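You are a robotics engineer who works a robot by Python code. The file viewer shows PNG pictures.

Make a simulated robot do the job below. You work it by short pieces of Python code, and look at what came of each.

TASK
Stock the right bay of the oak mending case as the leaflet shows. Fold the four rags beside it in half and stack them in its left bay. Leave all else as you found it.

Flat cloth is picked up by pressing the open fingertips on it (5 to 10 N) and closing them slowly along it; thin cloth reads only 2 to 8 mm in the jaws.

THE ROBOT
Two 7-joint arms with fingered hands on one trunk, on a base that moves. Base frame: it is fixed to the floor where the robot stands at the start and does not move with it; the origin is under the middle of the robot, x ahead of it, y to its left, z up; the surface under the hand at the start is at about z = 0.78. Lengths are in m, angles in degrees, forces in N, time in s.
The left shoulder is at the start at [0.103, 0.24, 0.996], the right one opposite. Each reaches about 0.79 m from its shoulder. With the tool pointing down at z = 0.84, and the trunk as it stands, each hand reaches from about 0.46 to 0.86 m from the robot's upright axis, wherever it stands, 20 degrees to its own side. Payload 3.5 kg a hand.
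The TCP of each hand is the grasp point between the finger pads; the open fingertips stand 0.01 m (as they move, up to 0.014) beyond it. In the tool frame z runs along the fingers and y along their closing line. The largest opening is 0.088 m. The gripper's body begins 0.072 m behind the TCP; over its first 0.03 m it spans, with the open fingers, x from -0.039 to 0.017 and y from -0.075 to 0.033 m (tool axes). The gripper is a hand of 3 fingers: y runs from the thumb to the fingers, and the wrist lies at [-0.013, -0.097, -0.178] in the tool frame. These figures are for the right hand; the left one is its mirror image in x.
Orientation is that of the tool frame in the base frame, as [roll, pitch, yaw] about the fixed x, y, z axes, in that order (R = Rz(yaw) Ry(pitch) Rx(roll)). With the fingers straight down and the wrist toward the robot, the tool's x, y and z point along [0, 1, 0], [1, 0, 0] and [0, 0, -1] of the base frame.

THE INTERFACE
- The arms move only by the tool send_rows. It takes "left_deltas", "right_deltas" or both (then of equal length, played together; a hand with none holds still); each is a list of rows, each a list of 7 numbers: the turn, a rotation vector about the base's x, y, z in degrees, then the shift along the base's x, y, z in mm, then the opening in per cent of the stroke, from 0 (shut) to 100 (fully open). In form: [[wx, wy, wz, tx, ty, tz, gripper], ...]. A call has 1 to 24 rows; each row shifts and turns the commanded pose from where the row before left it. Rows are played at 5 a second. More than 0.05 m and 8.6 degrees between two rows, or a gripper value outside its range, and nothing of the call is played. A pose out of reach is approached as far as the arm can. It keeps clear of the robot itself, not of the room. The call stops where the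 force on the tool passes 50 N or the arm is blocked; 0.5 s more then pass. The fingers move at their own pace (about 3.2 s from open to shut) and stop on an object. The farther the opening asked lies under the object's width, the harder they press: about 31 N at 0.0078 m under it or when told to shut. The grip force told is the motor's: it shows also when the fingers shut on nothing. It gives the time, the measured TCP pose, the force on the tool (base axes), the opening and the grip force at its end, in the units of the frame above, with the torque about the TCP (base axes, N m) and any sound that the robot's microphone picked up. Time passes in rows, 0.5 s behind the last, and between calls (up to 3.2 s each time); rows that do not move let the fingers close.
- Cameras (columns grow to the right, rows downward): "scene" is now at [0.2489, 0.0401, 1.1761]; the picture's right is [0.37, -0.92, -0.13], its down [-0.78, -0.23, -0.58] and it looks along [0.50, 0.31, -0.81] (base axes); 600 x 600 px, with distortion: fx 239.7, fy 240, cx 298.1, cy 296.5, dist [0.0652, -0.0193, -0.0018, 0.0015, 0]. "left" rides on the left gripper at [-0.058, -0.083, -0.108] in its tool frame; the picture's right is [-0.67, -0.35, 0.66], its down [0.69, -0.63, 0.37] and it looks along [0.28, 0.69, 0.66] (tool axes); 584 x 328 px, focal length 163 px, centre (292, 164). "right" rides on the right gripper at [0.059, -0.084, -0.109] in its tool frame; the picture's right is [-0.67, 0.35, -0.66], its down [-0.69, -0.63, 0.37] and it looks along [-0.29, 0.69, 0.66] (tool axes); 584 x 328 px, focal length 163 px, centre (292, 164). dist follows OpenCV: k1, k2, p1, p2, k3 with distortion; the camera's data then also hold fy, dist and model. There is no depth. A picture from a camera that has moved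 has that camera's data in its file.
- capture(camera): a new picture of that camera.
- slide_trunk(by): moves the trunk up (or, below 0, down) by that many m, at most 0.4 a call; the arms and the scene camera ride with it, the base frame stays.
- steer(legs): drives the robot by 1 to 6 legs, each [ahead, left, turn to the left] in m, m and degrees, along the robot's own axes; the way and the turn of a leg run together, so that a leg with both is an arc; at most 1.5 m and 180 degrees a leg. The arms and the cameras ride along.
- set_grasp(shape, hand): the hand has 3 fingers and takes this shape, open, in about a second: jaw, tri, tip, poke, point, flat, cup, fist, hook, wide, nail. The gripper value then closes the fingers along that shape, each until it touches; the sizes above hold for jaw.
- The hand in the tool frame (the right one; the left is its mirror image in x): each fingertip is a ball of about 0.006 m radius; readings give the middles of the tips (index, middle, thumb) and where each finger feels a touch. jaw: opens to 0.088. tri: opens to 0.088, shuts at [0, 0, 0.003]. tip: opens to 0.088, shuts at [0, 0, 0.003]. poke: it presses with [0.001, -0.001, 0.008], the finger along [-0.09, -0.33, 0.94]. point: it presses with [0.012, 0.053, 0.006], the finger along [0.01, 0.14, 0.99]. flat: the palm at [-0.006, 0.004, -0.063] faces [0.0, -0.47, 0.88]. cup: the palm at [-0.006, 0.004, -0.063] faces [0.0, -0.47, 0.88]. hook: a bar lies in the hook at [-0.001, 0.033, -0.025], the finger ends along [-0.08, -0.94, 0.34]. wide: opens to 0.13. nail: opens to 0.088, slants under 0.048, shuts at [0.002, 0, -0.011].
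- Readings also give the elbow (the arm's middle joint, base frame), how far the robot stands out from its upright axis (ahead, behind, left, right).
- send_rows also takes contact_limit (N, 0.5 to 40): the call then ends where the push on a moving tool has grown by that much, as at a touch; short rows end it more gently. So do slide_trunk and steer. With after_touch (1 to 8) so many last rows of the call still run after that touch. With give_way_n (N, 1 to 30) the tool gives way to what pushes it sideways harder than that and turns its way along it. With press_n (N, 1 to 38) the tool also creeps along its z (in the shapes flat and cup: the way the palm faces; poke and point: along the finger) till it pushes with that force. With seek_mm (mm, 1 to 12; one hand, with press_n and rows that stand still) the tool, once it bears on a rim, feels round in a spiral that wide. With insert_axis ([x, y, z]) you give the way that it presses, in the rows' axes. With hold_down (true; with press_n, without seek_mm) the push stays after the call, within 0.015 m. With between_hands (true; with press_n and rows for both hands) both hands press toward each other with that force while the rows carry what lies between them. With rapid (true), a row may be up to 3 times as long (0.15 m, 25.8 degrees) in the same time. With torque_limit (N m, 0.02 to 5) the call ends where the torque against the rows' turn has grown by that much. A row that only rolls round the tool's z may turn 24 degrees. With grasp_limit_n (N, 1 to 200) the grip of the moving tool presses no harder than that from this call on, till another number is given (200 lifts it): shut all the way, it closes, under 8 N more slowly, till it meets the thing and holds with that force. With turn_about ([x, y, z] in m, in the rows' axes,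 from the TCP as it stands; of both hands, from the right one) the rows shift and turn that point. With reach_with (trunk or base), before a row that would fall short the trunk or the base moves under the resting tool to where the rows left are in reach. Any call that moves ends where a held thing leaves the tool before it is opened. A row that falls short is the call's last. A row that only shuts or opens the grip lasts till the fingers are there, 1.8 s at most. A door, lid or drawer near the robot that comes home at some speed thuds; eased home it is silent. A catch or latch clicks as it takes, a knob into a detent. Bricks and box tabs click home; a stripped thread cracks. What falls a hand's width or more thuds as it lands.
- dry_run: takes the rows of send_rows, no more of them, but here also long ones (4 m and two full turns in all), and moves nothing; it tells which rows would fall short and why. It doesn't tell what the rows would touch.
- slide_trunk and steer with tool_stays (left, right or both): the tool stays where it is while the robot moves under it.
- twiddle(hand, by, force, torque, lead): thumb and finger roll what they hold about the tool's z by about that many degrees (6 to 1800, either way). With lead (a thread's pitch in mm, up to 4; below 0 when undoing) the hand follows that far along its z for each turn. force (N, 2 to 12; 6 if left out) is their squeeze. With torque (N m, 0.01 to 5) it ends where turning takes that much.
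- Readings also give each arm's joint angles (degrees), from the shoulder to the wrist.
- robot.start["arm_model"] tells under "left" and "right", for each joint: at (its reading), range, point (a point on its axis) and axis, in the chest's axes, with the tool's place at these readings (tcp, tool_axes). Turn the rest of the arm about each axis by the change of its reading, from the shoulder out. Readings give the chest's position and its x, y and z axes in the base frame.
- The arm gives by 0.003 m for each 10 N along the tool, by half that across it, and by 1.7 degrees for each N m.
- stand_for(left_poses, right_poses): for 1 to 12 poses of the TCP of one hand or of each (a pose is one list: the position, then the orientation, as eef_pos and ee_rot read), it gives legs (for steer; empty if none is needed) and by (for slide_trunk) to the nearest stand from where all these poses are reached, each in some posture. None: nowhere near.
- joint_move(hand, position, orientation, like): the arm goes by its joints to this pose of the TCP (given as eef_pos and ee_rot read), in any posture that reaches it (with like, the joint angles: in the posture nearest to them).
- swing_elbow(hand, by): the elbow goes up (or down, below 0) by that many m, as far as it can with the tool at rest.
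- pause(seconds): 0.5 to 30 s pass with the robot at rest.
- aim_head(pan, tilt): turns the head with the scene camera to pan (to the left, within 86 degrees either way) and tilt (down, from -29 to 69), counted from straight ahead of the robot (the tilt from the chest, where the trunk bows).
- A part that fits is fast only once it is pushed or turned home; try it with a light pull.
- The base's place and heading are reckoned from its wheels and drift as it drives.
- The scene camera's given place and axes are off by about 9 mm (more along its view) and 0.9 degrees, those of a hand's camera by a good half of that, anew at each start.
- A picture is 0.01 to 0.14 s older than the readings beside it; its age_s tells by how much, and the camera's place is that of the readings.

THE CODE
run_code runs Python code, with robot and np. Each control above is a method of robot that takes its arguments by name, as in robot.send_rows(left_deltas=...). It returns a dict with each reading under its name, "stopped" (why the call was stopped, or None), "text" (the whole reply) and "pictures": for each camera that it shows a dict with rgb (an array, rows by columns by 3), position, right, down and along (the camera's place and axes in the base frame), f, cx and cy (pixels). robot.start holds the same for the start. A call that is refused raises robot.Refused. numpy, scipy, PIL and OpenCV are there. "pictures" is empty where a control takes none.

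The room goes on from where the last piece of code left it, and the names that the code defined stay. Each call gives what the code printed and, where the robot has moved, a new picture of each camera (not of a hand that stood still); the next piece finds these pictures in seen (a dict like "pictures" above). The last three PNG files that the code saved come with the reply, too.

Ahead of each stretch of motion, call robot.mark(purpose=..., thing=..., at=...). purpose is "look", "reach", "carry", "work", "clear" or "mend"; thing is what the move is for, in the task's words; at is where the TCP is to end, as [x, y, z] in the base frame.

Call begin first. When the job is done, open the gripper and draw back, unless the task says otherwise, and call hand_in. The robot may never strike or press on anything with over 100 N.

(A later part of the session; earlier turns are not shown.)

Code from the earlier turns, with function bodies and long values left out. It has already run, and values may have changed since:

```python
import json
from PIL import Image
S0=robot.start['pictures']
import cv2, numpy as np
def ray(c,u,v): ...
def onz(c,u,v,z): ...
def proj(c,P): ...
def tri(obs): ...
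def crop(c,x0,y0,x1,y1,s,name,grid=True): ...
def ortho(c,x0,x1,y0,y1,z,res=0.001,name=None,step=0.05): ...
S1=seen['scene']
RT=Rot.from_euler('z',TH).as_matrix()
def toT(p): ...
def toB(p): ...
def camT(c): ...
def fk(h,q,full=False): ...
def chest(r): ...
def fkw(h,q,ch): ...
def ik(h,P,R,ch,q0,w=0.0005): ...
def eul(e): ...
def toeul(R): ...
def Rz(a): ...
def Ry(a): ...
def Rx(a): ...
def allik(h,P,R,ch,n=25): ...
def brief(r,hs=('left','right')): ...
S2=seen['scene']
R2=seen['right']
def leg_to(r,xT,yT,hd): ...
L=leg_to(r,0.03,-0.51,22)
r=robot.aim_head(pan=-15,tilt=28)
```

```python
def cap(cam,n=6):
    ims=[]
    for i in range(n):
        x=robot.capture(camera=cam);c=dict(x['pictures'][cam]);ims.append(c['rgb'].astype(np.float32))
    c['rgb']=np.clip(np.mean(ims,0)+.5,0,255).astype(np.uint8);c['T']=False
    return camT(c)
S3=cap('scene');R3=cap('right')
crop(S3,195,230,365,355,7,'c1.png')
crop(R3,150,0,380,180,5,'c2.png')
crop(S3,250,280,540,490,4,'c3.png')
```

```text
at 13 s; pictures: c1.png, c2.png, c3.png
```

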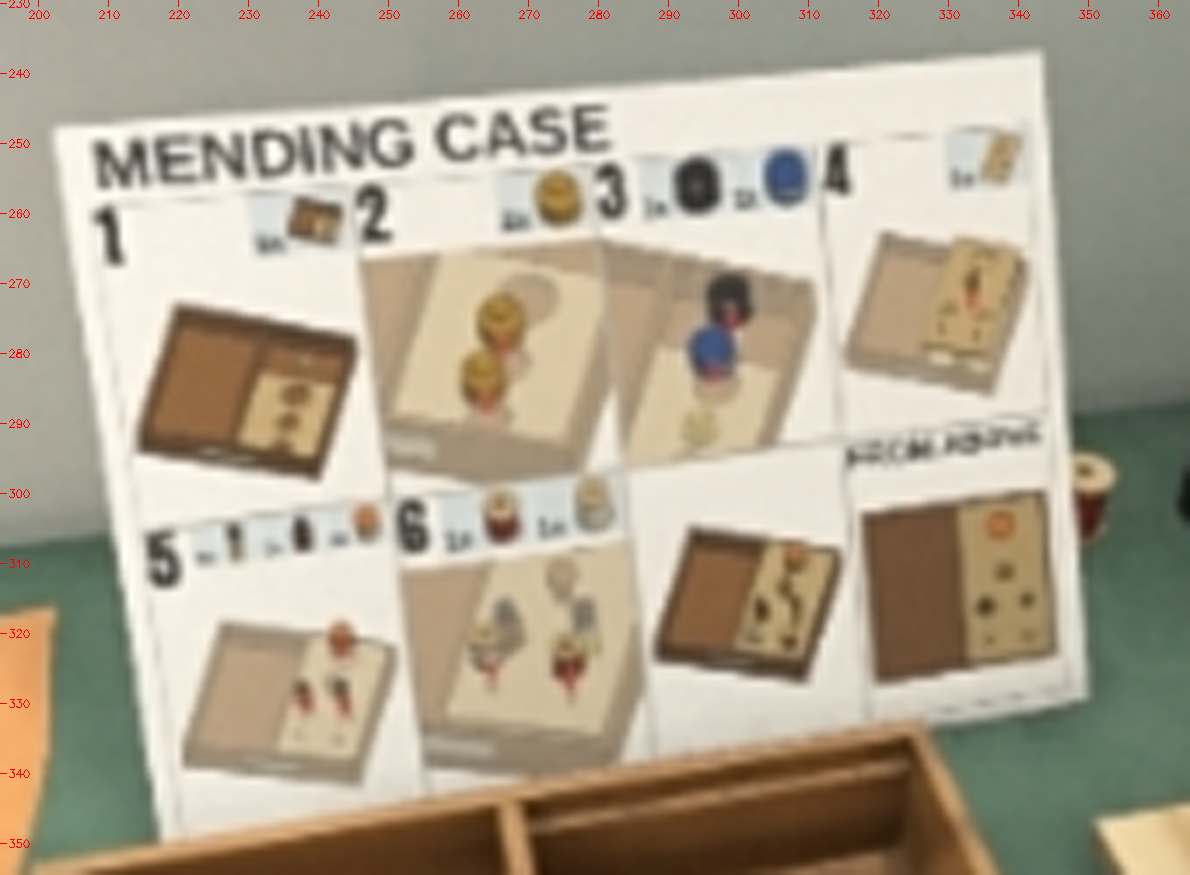

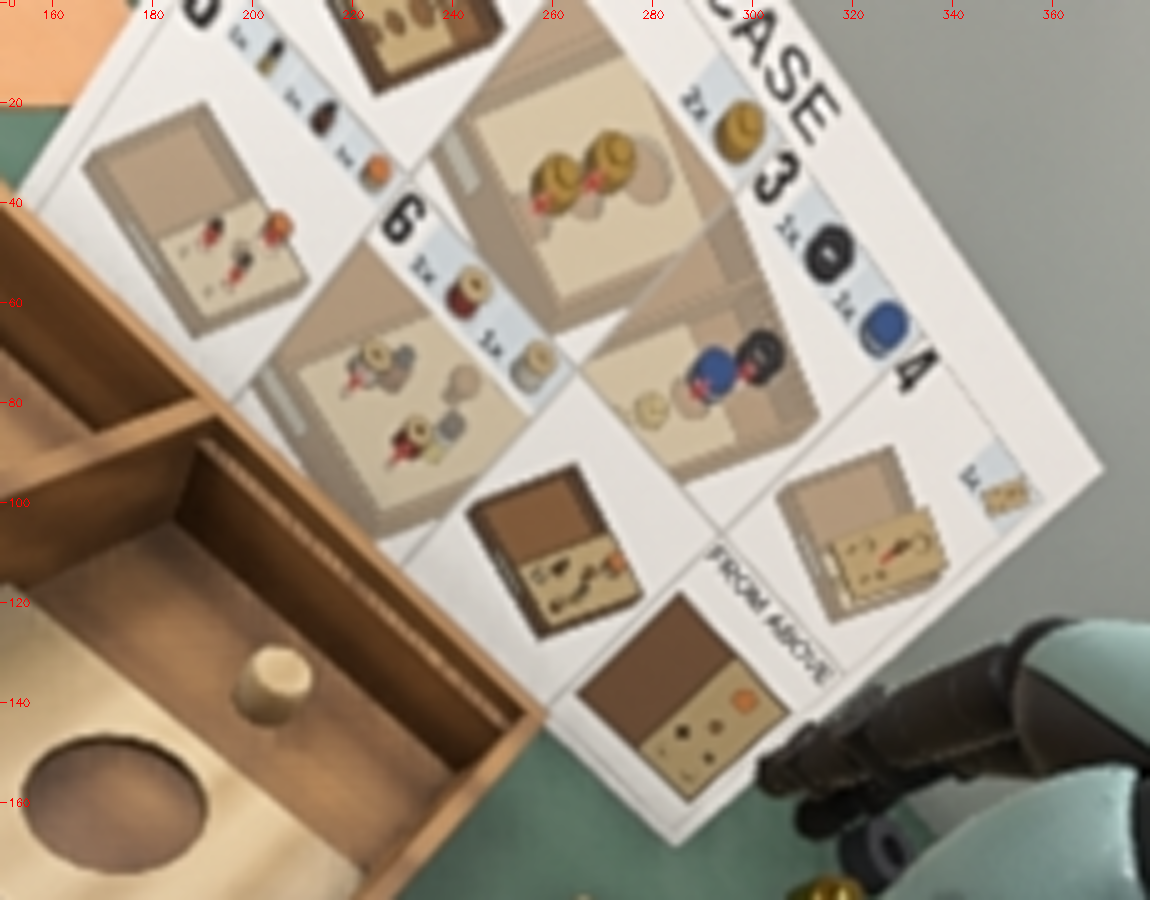

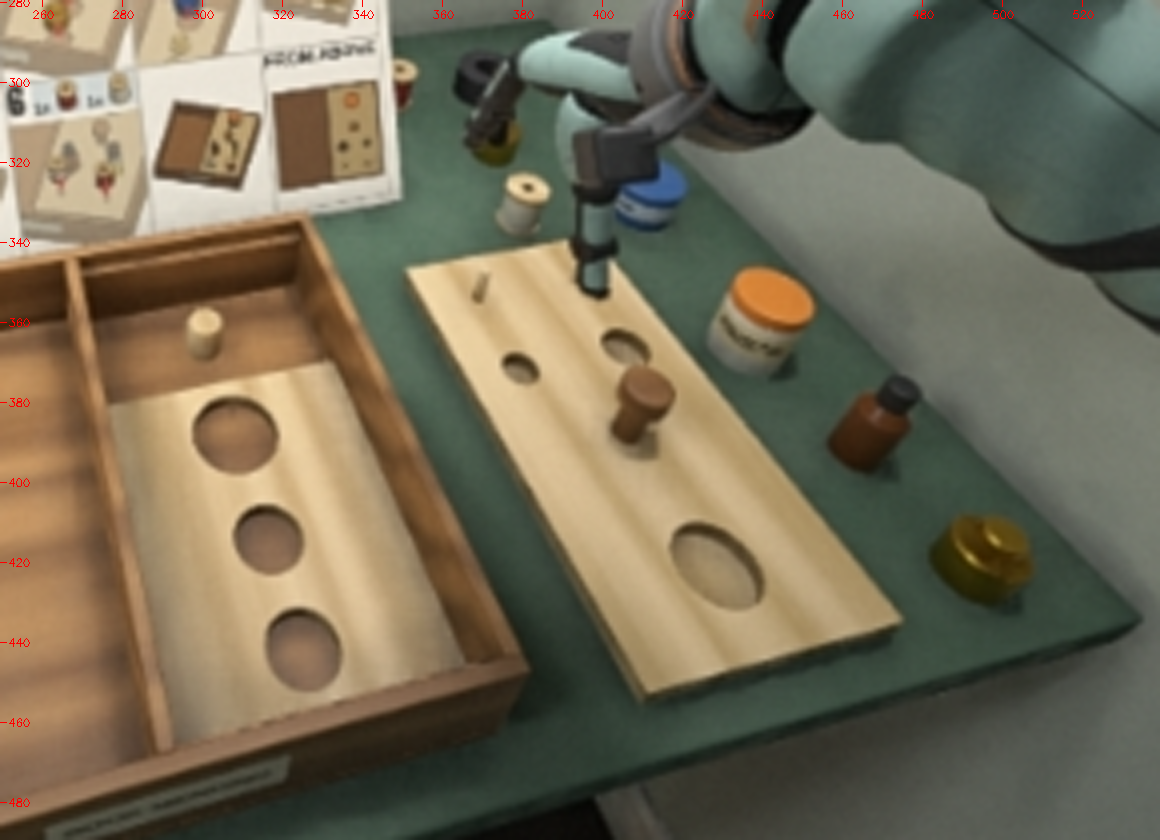

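```python
L3=cap('left')
def rect(c,pts,W,H,name):
    M=cv2.getPerspectiveTransform(np.float32([[0,0],[W,0],[W,H],[0,H]]),np.float32(pts))
    a=cv2.warpPerspective(c['rgb'],M,(W,H),flags=cv2.INTER_CUBIC|cv2.WARP_INVERSE_MAP)
    Image.fromarray(a).save(name)
for uvs,uvr in [((343,236.6),(370,93.2)),((349.4,329),(284.3,169)),((326,332.5),(258.3,142.5)),((382,446.5),(113,315)),((267,344),(192.5,80.5)),((351,346.2),(266.6,179.4))]:
    print(tri([(S3,*uvs),(R3,*uvr)]))
ortho(S3,0.3,1.0,-1.25,-0.35,0.78,0.0008,'o0.png')
ortho(R3,0.3,1.0,-1.25,-0.35,0.78,0.0008,'o1.png')
crop(R3,150,130,380,328,5,'c2.png')
```

```text
(array([ 0.8345, -0.8506,  1.065 ]), [array([-2.2,  1.7]), array([3.7, 0.8])])
(array([ 0.6504, -0.828 ,  0.8718]), [array([-0.3, -1.8]), array([-1.8,  1.6])])
(array([ 0.6321, -0.7463,  0.8936]), [array([-0.3, -2. ]), array([-2.1,  1.9])])
(array([ 0.3652, -0.7644,  0.8298]), [array([-3.3, -1.1]), array([0.6, 6.5])])
(array([ 0.653 , -0.5873,  0.8661]), [array([-0.3, -2.1]), array([-2.3,  2.1])])
(array([ 0.6126, -0.8164,  0.8462]), [array([-1.4, -2.7]), array([-1.9,  3.3])])
at 13 s; pictures: o0.png, o1.png, c2.png
```

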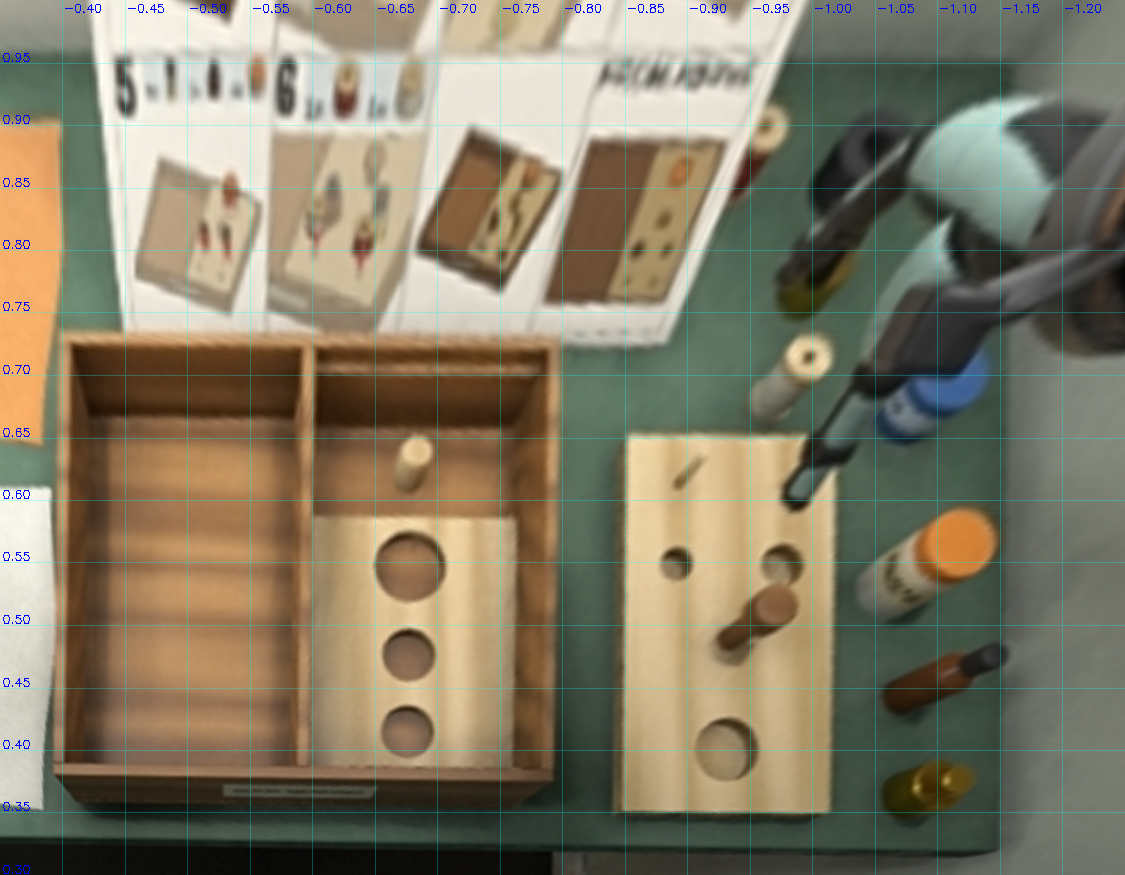

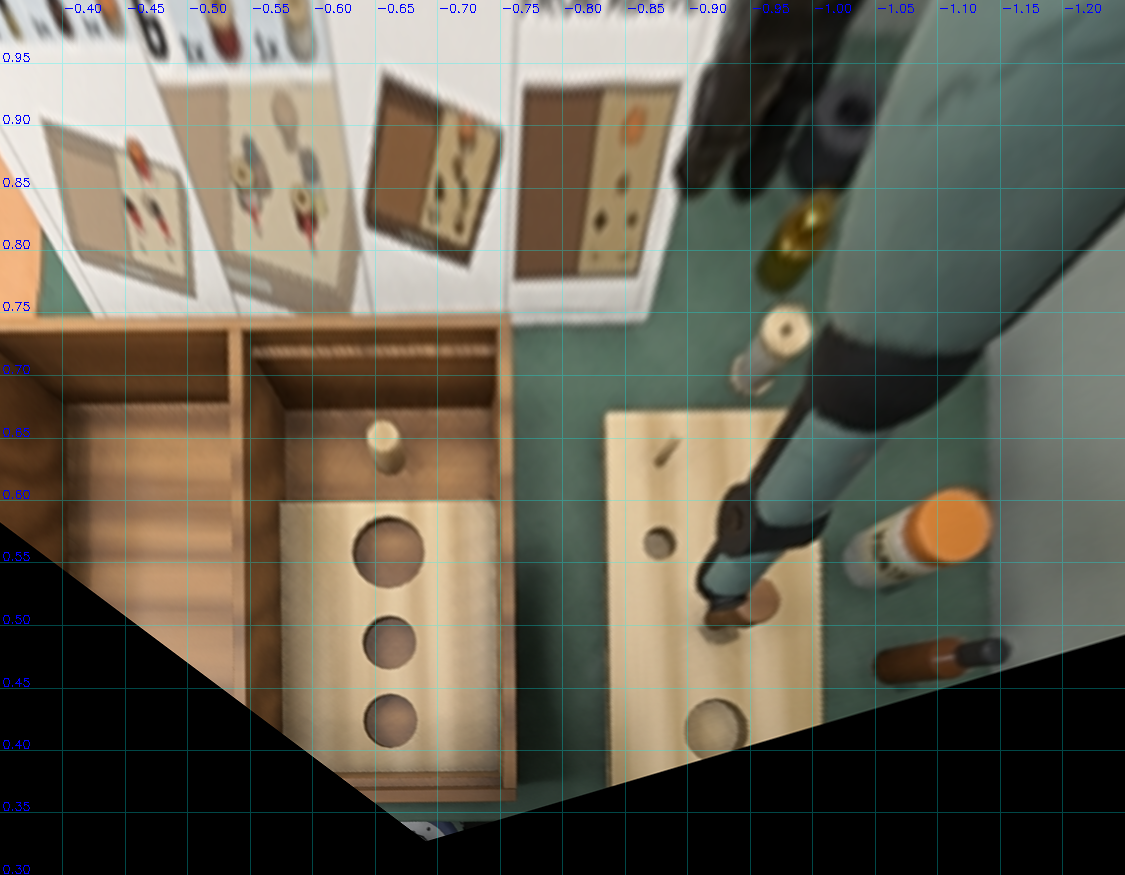

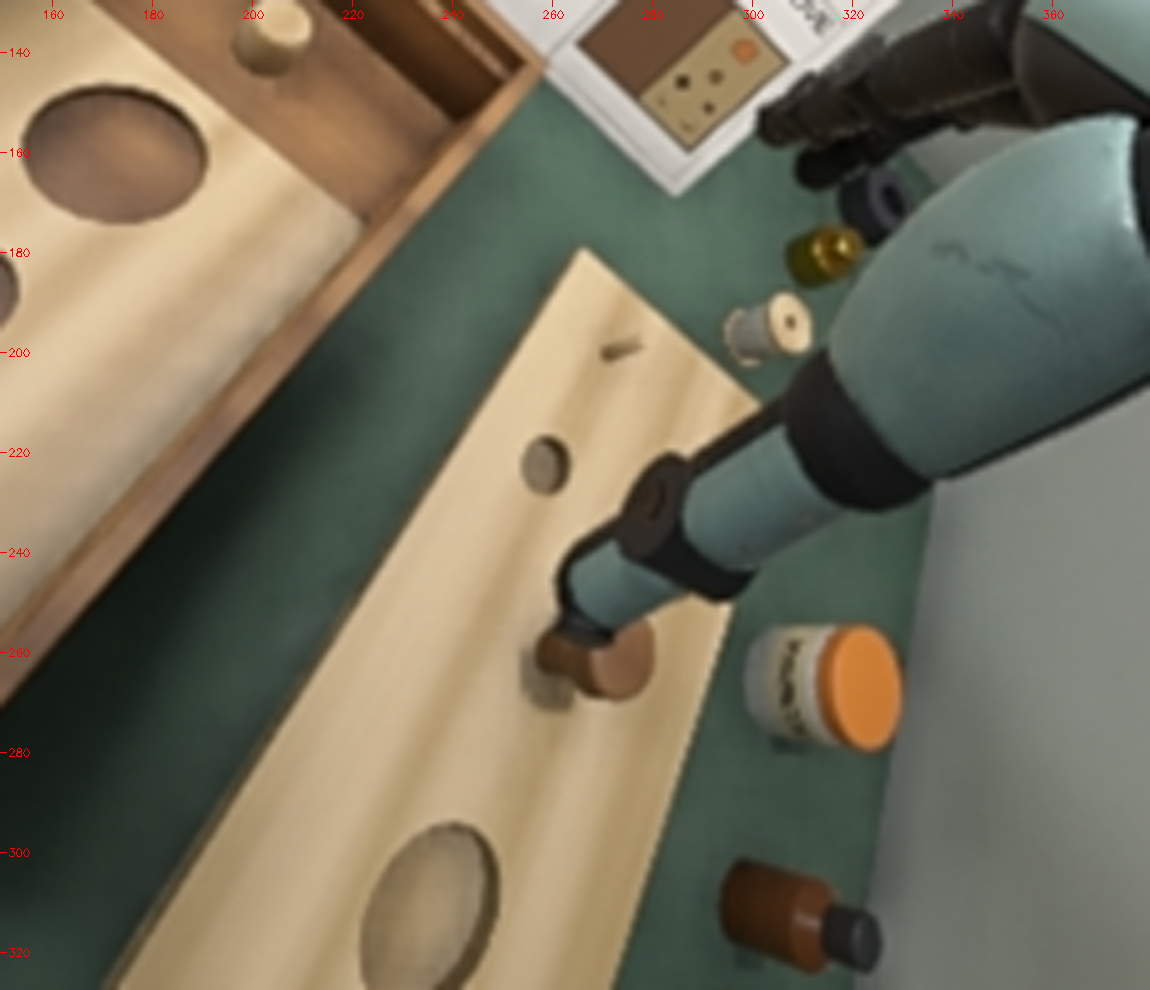

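```python
import os, time
print(os.listdir('.'))
print({k:v for k,v in R3.items() if k!='rgb'})
print(r['chest position'],r['chest axes'])
t=time.time();x=robot.capture(camera='right');print(time.time()-t,x.keys())
crop(R3,240,115,360,275,7,'c1.png')
crop(S3,340,280,460,380,9,'c2.png')
crop(L3,200,120,360,270,6,'c3.png')
tool=lambda r,h:(toT(r[h+'_eef_pos']),RT.T@eul(r[h+'_ee_rot']))
for h,c in(('right',R3),('left',L3),('right',S3)):
    P,R=tool(r,h);tips=np.array(r[h+'_fingertips'])@R.T+P
    print(h,proj(c,tips))
```

```text
['now.json', '.link', '.new', '.mark', 'o0.png', 'c2.png', '.shown', 'o1.png', 'printed.txt', 'c1.png', 'c3.png', 'pics']
{'position': array([ 0.4171, -0.7285,  1.1301]), 'right': array([ 0.3454, -0.6741,  0.6529]), 'down': array([-0.634 , -0.6806, -0.3671]), 'along': array([ 0.6919, -0.2871, -0.6625]), 'f': 162.9, 'cx': 292.0, 'cy': 164.0, 'age_s': 0.037, 'T': False}
[0.2354, -0.4494, 1.1396] [[0.919, 0.3638, -0.1517], [-0.3681, 0.9298, -0.0003], [0.141, 0.0561, 0.9884]]
0.23708105087280273 dict_keys(['stopped', 'text', 'taken', 'pictures'])
right [[301.3512 159.2663]
 [309.0306 167.9109]
 [261.7121 251.0413]]
left [[284.6292 158.8763]
 [277.2579 167.3943]
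 [325.9693 250.5232]]
right [[361.6001 312.6953]
 [367.3146 311.9991]
 [389.1857 346.4165]]
at 13 s; pictures: c1.png, c2.png, c3.png
```

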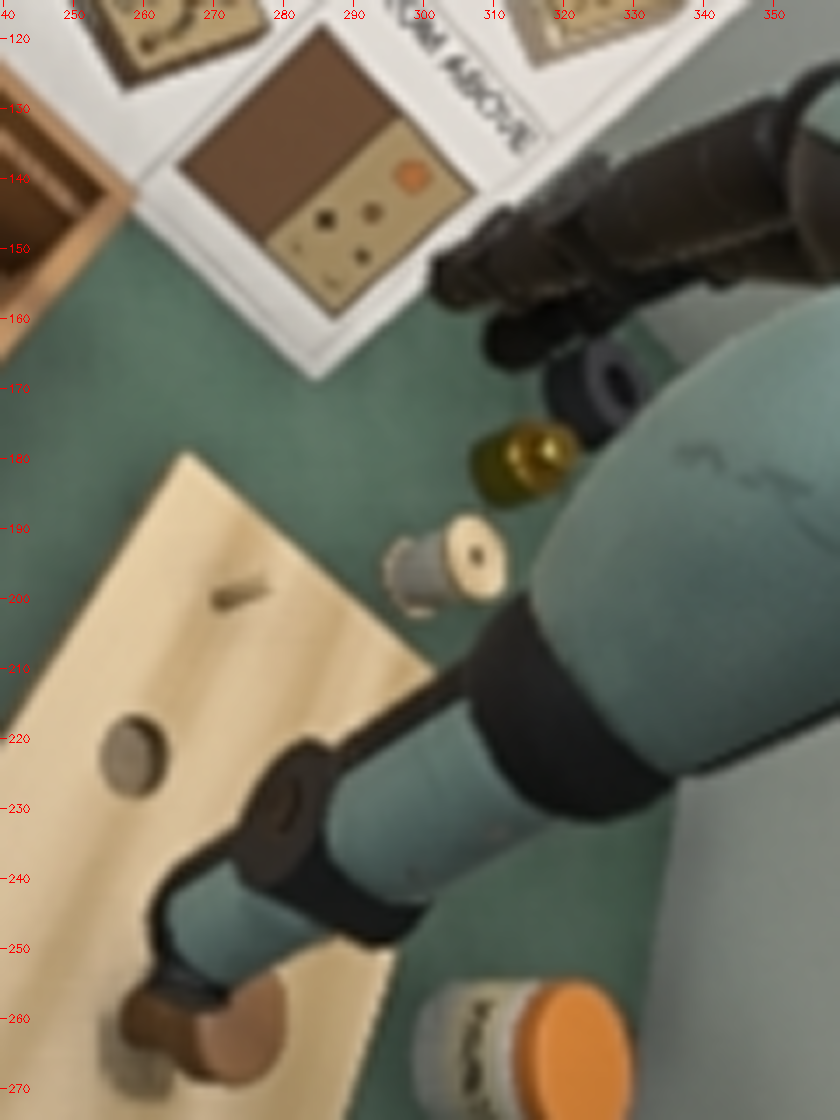

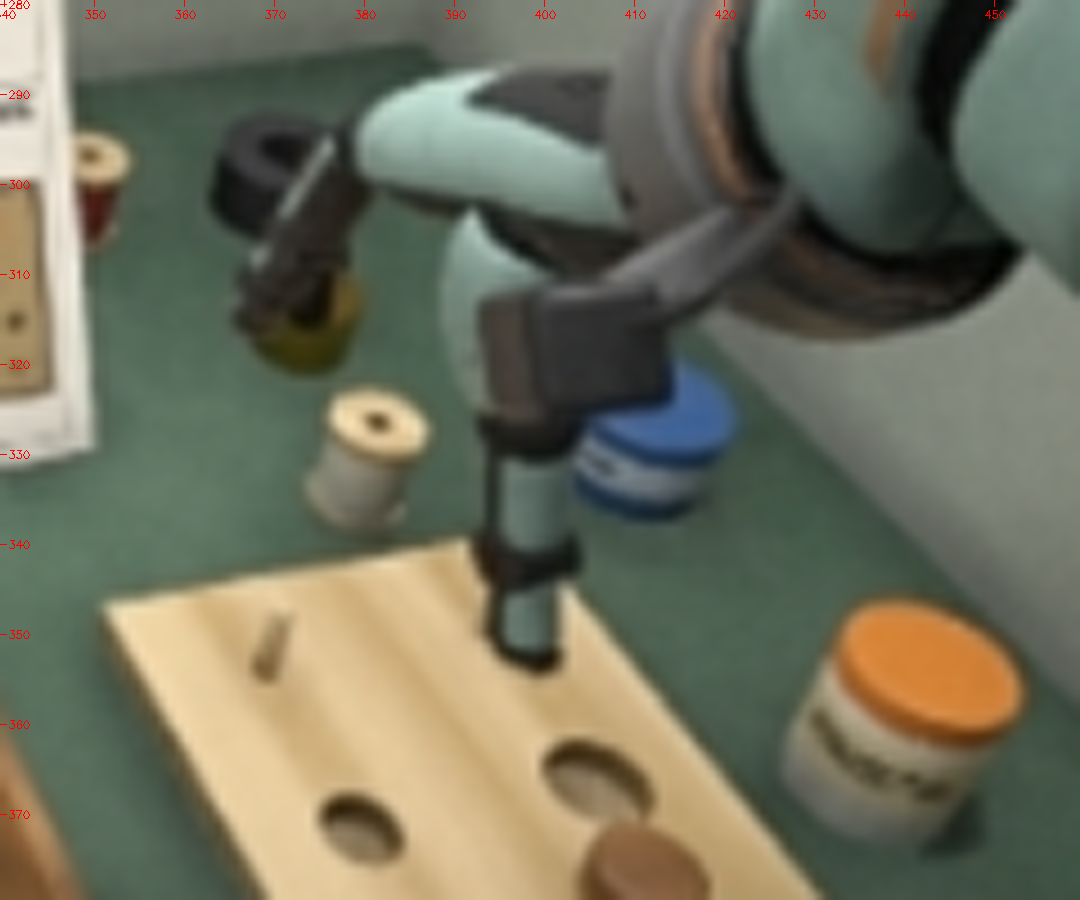

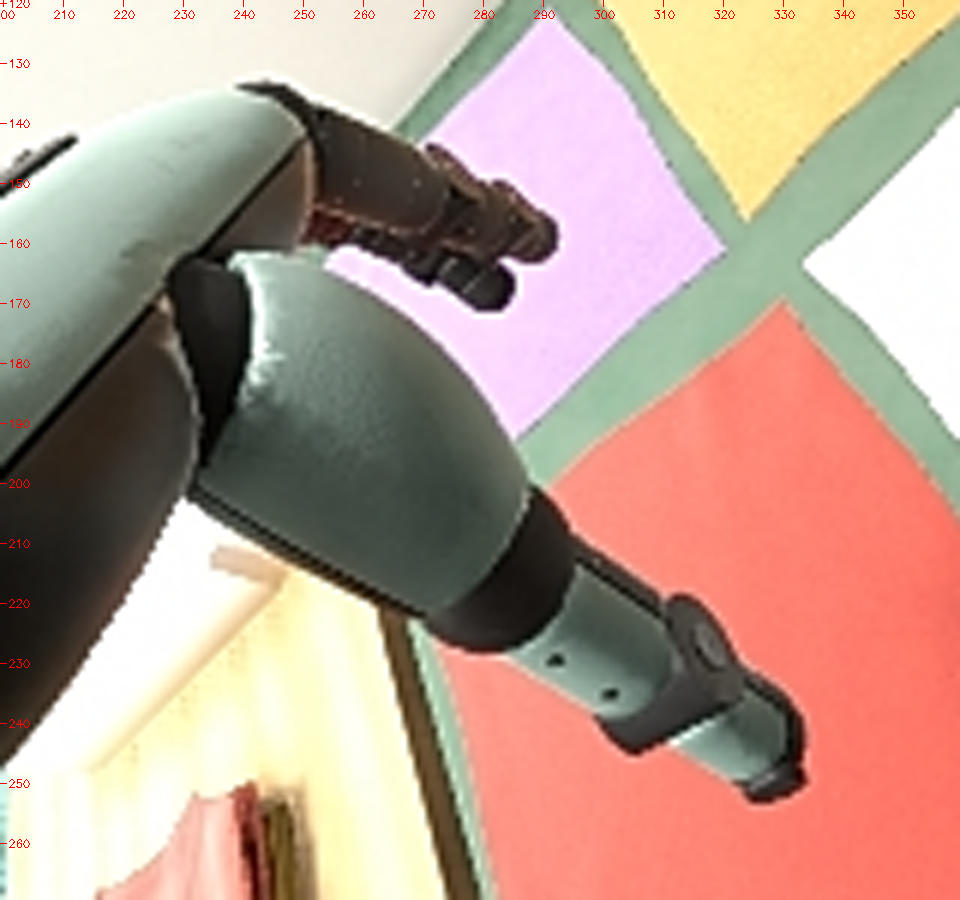

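```python
print(sorted(os.listdir('pics'))[:60])
crop(R3,0,60,290,328,4,'c1.png')
crop(S3,170,320,400,530,5,'c2.png')
crop(R2,180,60,400,270,5,'c3.png')
```

```text
['000_left.json', '000_left.png', '000_right.json', '000_right.png', '000_scene.json', '000_scene.png', '001_left.json', '001_left.png', '001_right.json', '001_right.png', '001_scene.json', '001_scene.png', '003_left.json', '003_left.png', '003_right.json', '003_right.png', '003_scene.json', '003_scene.png', '005_left.json', '005_left.png', '005_right.json', '005_right.png', '005_scene.json', '005_scene.png', '007_left.json', '007_left.png', '007_right.json', '007_right.png', '007_scene.json', '007_scene.png', '010_left.json', '010_left.png', '010_right.json', '010_right.png', '010_scene.json', '010_scene.png', '011_scene.json', '011_scene.png', '012_scene.json', '012_scene.png', '013_scene.json', '013_scene.png', '014_scene.json', '014_scene.png', '015_scene.json', '015_scene.png', '016_scene.json', '016_scene.png', '017_right.json', '017_right.png', '018_right.json', '018_right.png', '019_right.json', '019_right.png', '020_right.json', '020_right.png', '021_right.json', '021_right.png', '022_right.json', '022_right.png']
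at 13 s; pictures: c1.png, c2.png, c3.png
```

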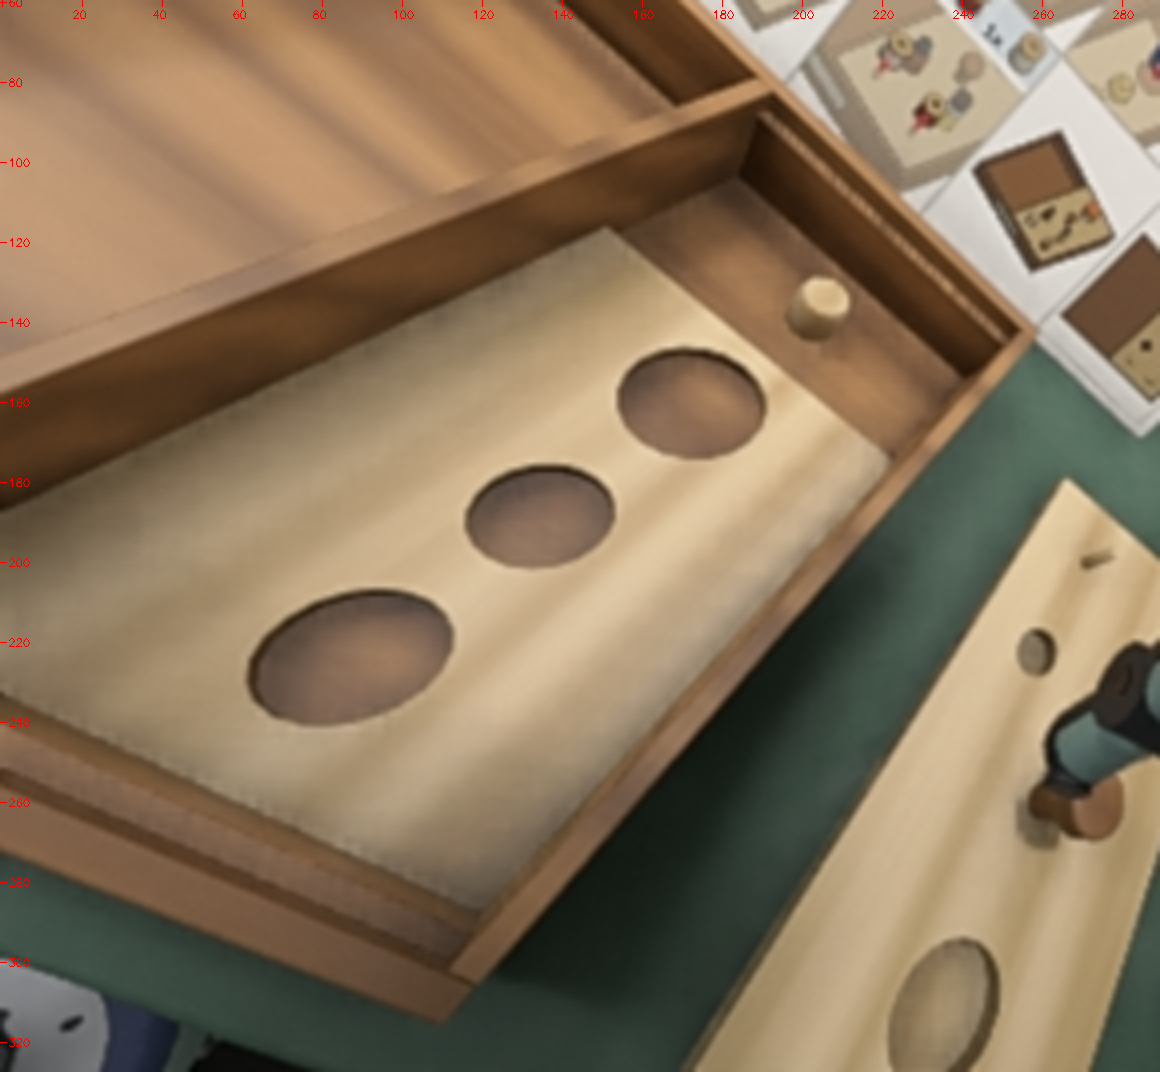

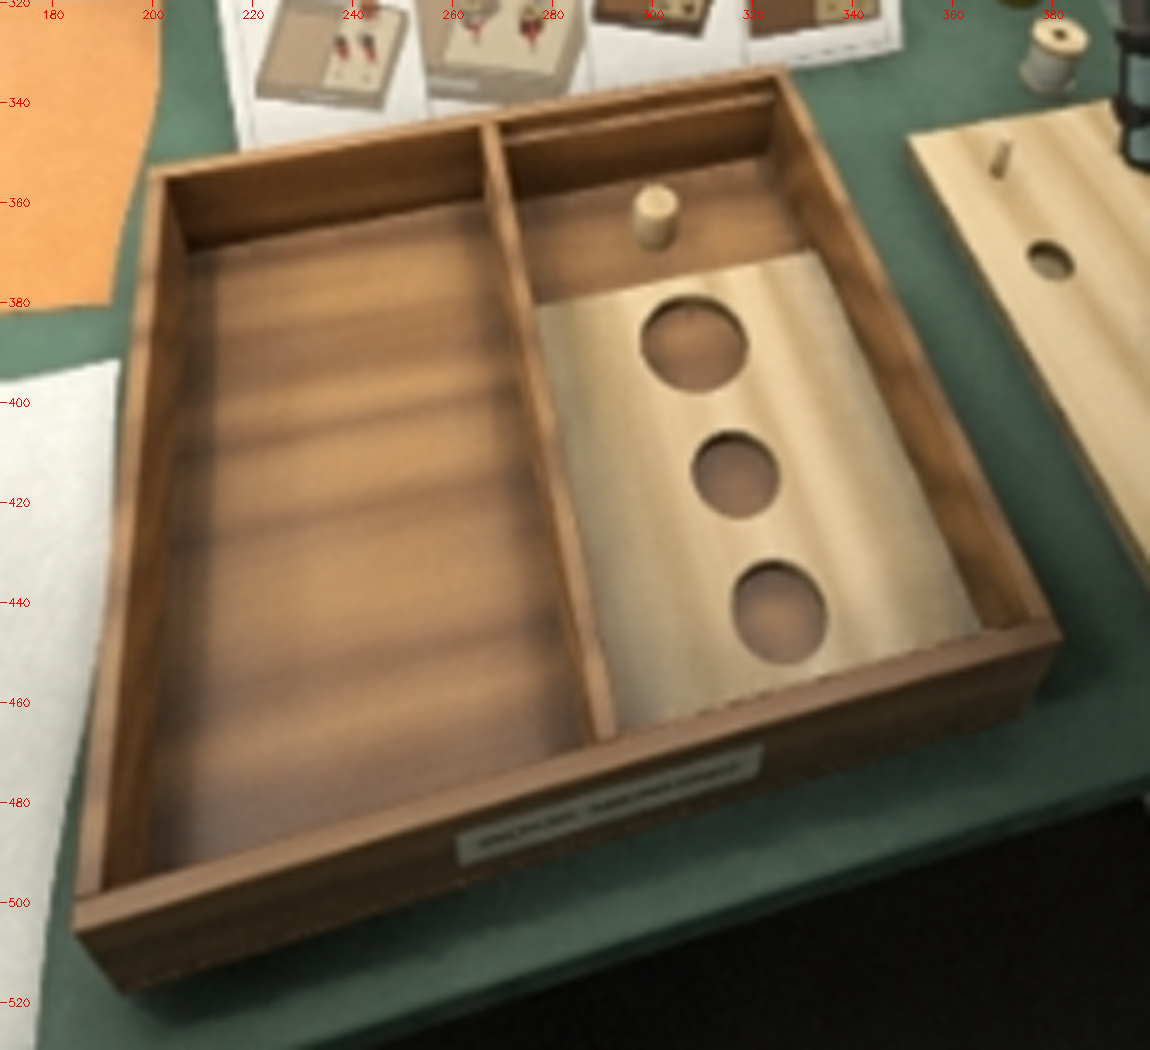

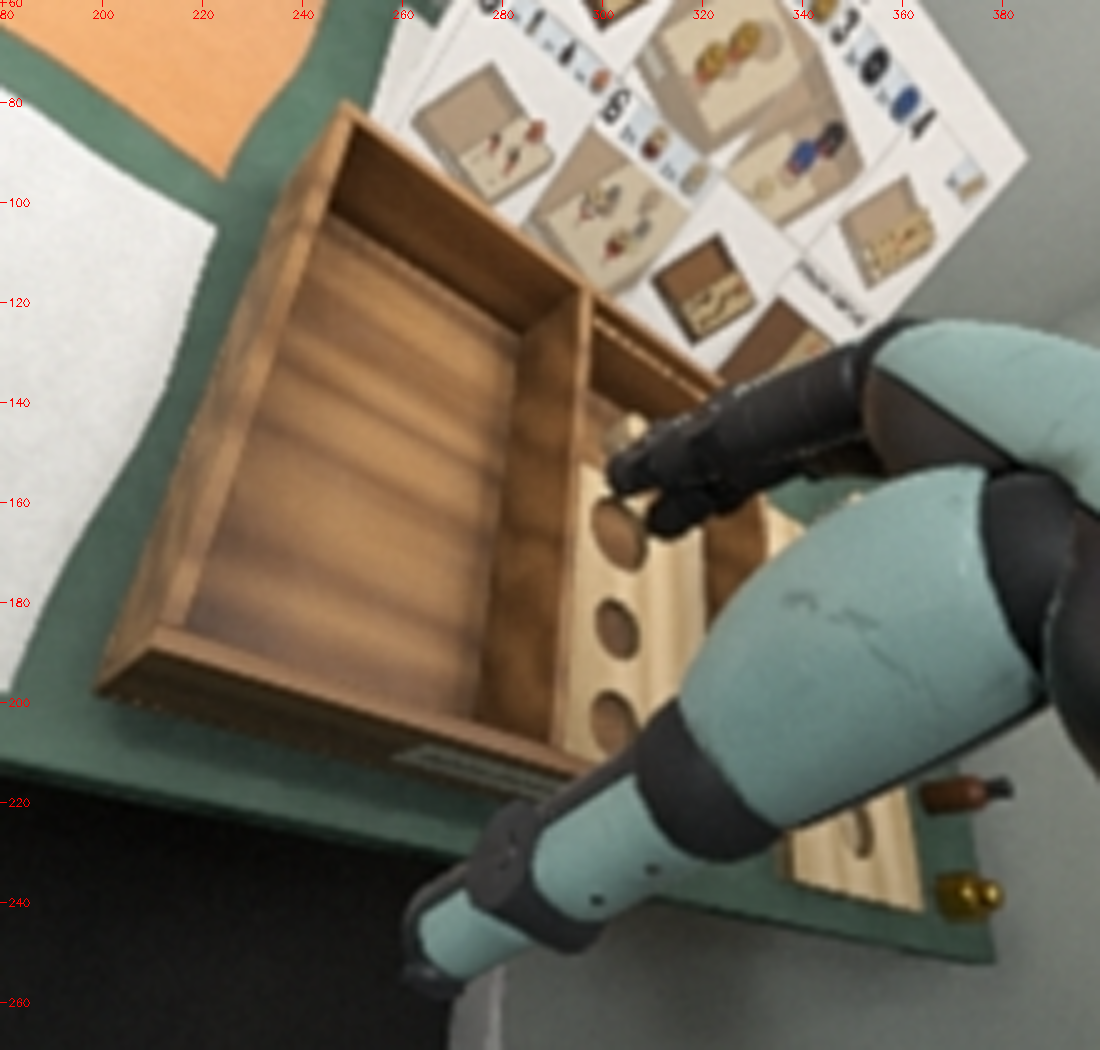

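```python
def proj(c,P):
    P=np.atleast_2d(np.array(P,float))-c['position']
    z=P@c['along'];z=np.where(z<1e-3,1e-3,z);x=(P@c['right'])/z;y=(P@c['down'])/z
    if c.get('dist') is not None:
        k1,k2,p1,p2,k3=c['dist'];r2=np.minimum(x*x+y*y,4.0);k=1+k1*r2+k2*r2*r2+k3*r2**3
        x,y=x*k+2*p1*x*y+p2*(r2+2*x*x),y*k+p1*(r2+2*y*y)+2*p2*x*y
    return np.stack([c['f']*x+c['cx'],c.get('fy',c['f'])*y+c['cy']],1)
V={}
def addview(n,c,cam,stand,isT=True):
    c=dict(c) if isT else camT(c)
    c['cam']=cam;c['stand']=stand;V[n]=c;return c
def loadpic(n):
    d=json.load(open('pics/%s.json'%n));d={k:(np.array(v) if isinstance(v,list) else v) for k,v in d.items()}
    d['rgb']=np.array(Image.open('pics/%s.png'%n).convert('RGB'));return d
print(json.load(open('pics/005_right.json')))
addview('S0',S0['scene'],'scene',0,False);addview('R0',S0['right'],'right',0,False);addview('L0',S0['left'],'left',0,False)
addview('S1',S1,'scene',0,False);addview('S2',S2,'scene',0,False);addview('R2',R2,'right',0,False)
addview('R1',loadpic('005_right'),'right',0,False);addview('L1',loadpic('005_left'),'left',0,False)
addview('S3',S3,'scene',1);addview('R3',R3,'right',1);addview('L3',L3,'left',1)
CAL={k:np.zeros(8) for k in('scene','right','left')}   # rotvec, trans (camera frame), df, spare
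STAND={0:np.zeros(3),1:np.zeros(3)};STANDC={0:np.zeros(2),1:np.array([0.03,-0.5])}
def cor(c,CAL_=None,ST_=None):
    if isinstance(c,str): c=V[c]
    k=(CAL_ or CAL)[c['cam']];s=(ST_ or STAND)[c['stand']]
    R=np.stack([c['right'],c['down'],c['along']],1)
    if 'Rn' not in c:
        u,_,vt=np.linalg.svd(R);c['Rn']=u@vt
    R=c['Rn'];p=c['position']+R@k[3:6];R=R@cv2.Rodrigues(k[:3].copy())[0]
    cs,sn=np.cos(s[2]),np.sin(s[2]);Z=np.array([[cs,-sn,0],[sn,cs,0],[0,0,1]]);o=np.r_[STANDC[c['stand']],0]
    p=Z@(p-o)+o+[s[0],s[1],0];R=Z@R
    d=dict(c);d.update(position=p,right=R[:,0],down=R[:,1],along=R[:,2],f=c['f']*(1+k[6]),fy=c.get('fy',c['f'])*(1+k[6]));return d
PO={'cBL':{'S3':(199.9,353.1),'R2':(248.3,79.3),'S1':(164,229.5),'S2':(184.2,312.8)},
'cFL':{'S3':(184.3,505.9),'R2':(209.9,189.1),'S1':(273.3,306.3)},
'cFLb':{'S3':(194.1,518.9),'R2':(198.1,197.7),'S1':(269.5,326.5)},
'cBR':{'S3':(326.1,332.7),'R3':(258.75,141.75),'S1':(268.5,192.8),'S2':(262.5,268.7)},
'cFR':{'S3':(382.1,446.9),'R3':(110.3,315.3),'S1':(352.5,237.3)},
'dv':{'S3':(268.9,344.3),'R3':(192.5,82.8),'R2':(298.3,117.9)},
'p1':{'S3':(325.3,441.9),'R3':(88,223.5)},
'p2':{'S3':(316.7,414.3),'R3':(134.7,188.4),'R2':(302.9,185.3),'S1':(298.8,246)},
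'p3':{'S3':(308.3,388.3),'R3':(172.7,160.2),'S1':(280,235.3)},
'tBL':{'S3':(350.8,346.6),'R3':(266,178.5)},
'tFR':{'S3':(475,434.8),'R2':(364.1,241.7),'S1':(377.5,226)},
'tab':{'S3':(535,434),'R2':(378.7,251.7),'S1':(394.5,219.8)},
'lTR':{'S3':(343.2,236.6),'R3':(370.3,93.2),'R2':(385,90.7),'S2':(239.8,197.5)},
'lTL':{'S3':(201.8,247.6),'S2':(132.3,224.3),'R0':(391,76.8)},
'lBR':{'S3':(349.8,329.2),'R3':(284.5,169),'S2':(268.7,266)},
'wBR':{'S3':(193.3,391.3),'R2':(222.9,105.3),'S1':(178,272.5)},
'oFR':{'S3':(191.3,380),'R2':(223.9,95.7),'S1':(163.7,266.5)},
'spW':{'S3':(381.4,326.5),'R3':(307.5,194)},
}
crop(V['R0'],0,0,350,328,3,'c1.png');crop(V['R1'],0,0,420,328,3,'c2.png');crop(V['R2'],0,0,300,240,4,'c3.png')
```

```text
{'position': [0.384, 0.092, 1.2048], 'right': [0.3506, -0.672, 0.6523], 'down': [-0.6313, -0.6841, -0.3654], 'along': [0.6918, -0.2836, -0.6641], 'f': 162.9, 'cx': 292.0, 'cy': 164.0, 'age_s': 0.034}
at 13 s; pictures: c1.png, c2.png, c3.png
```

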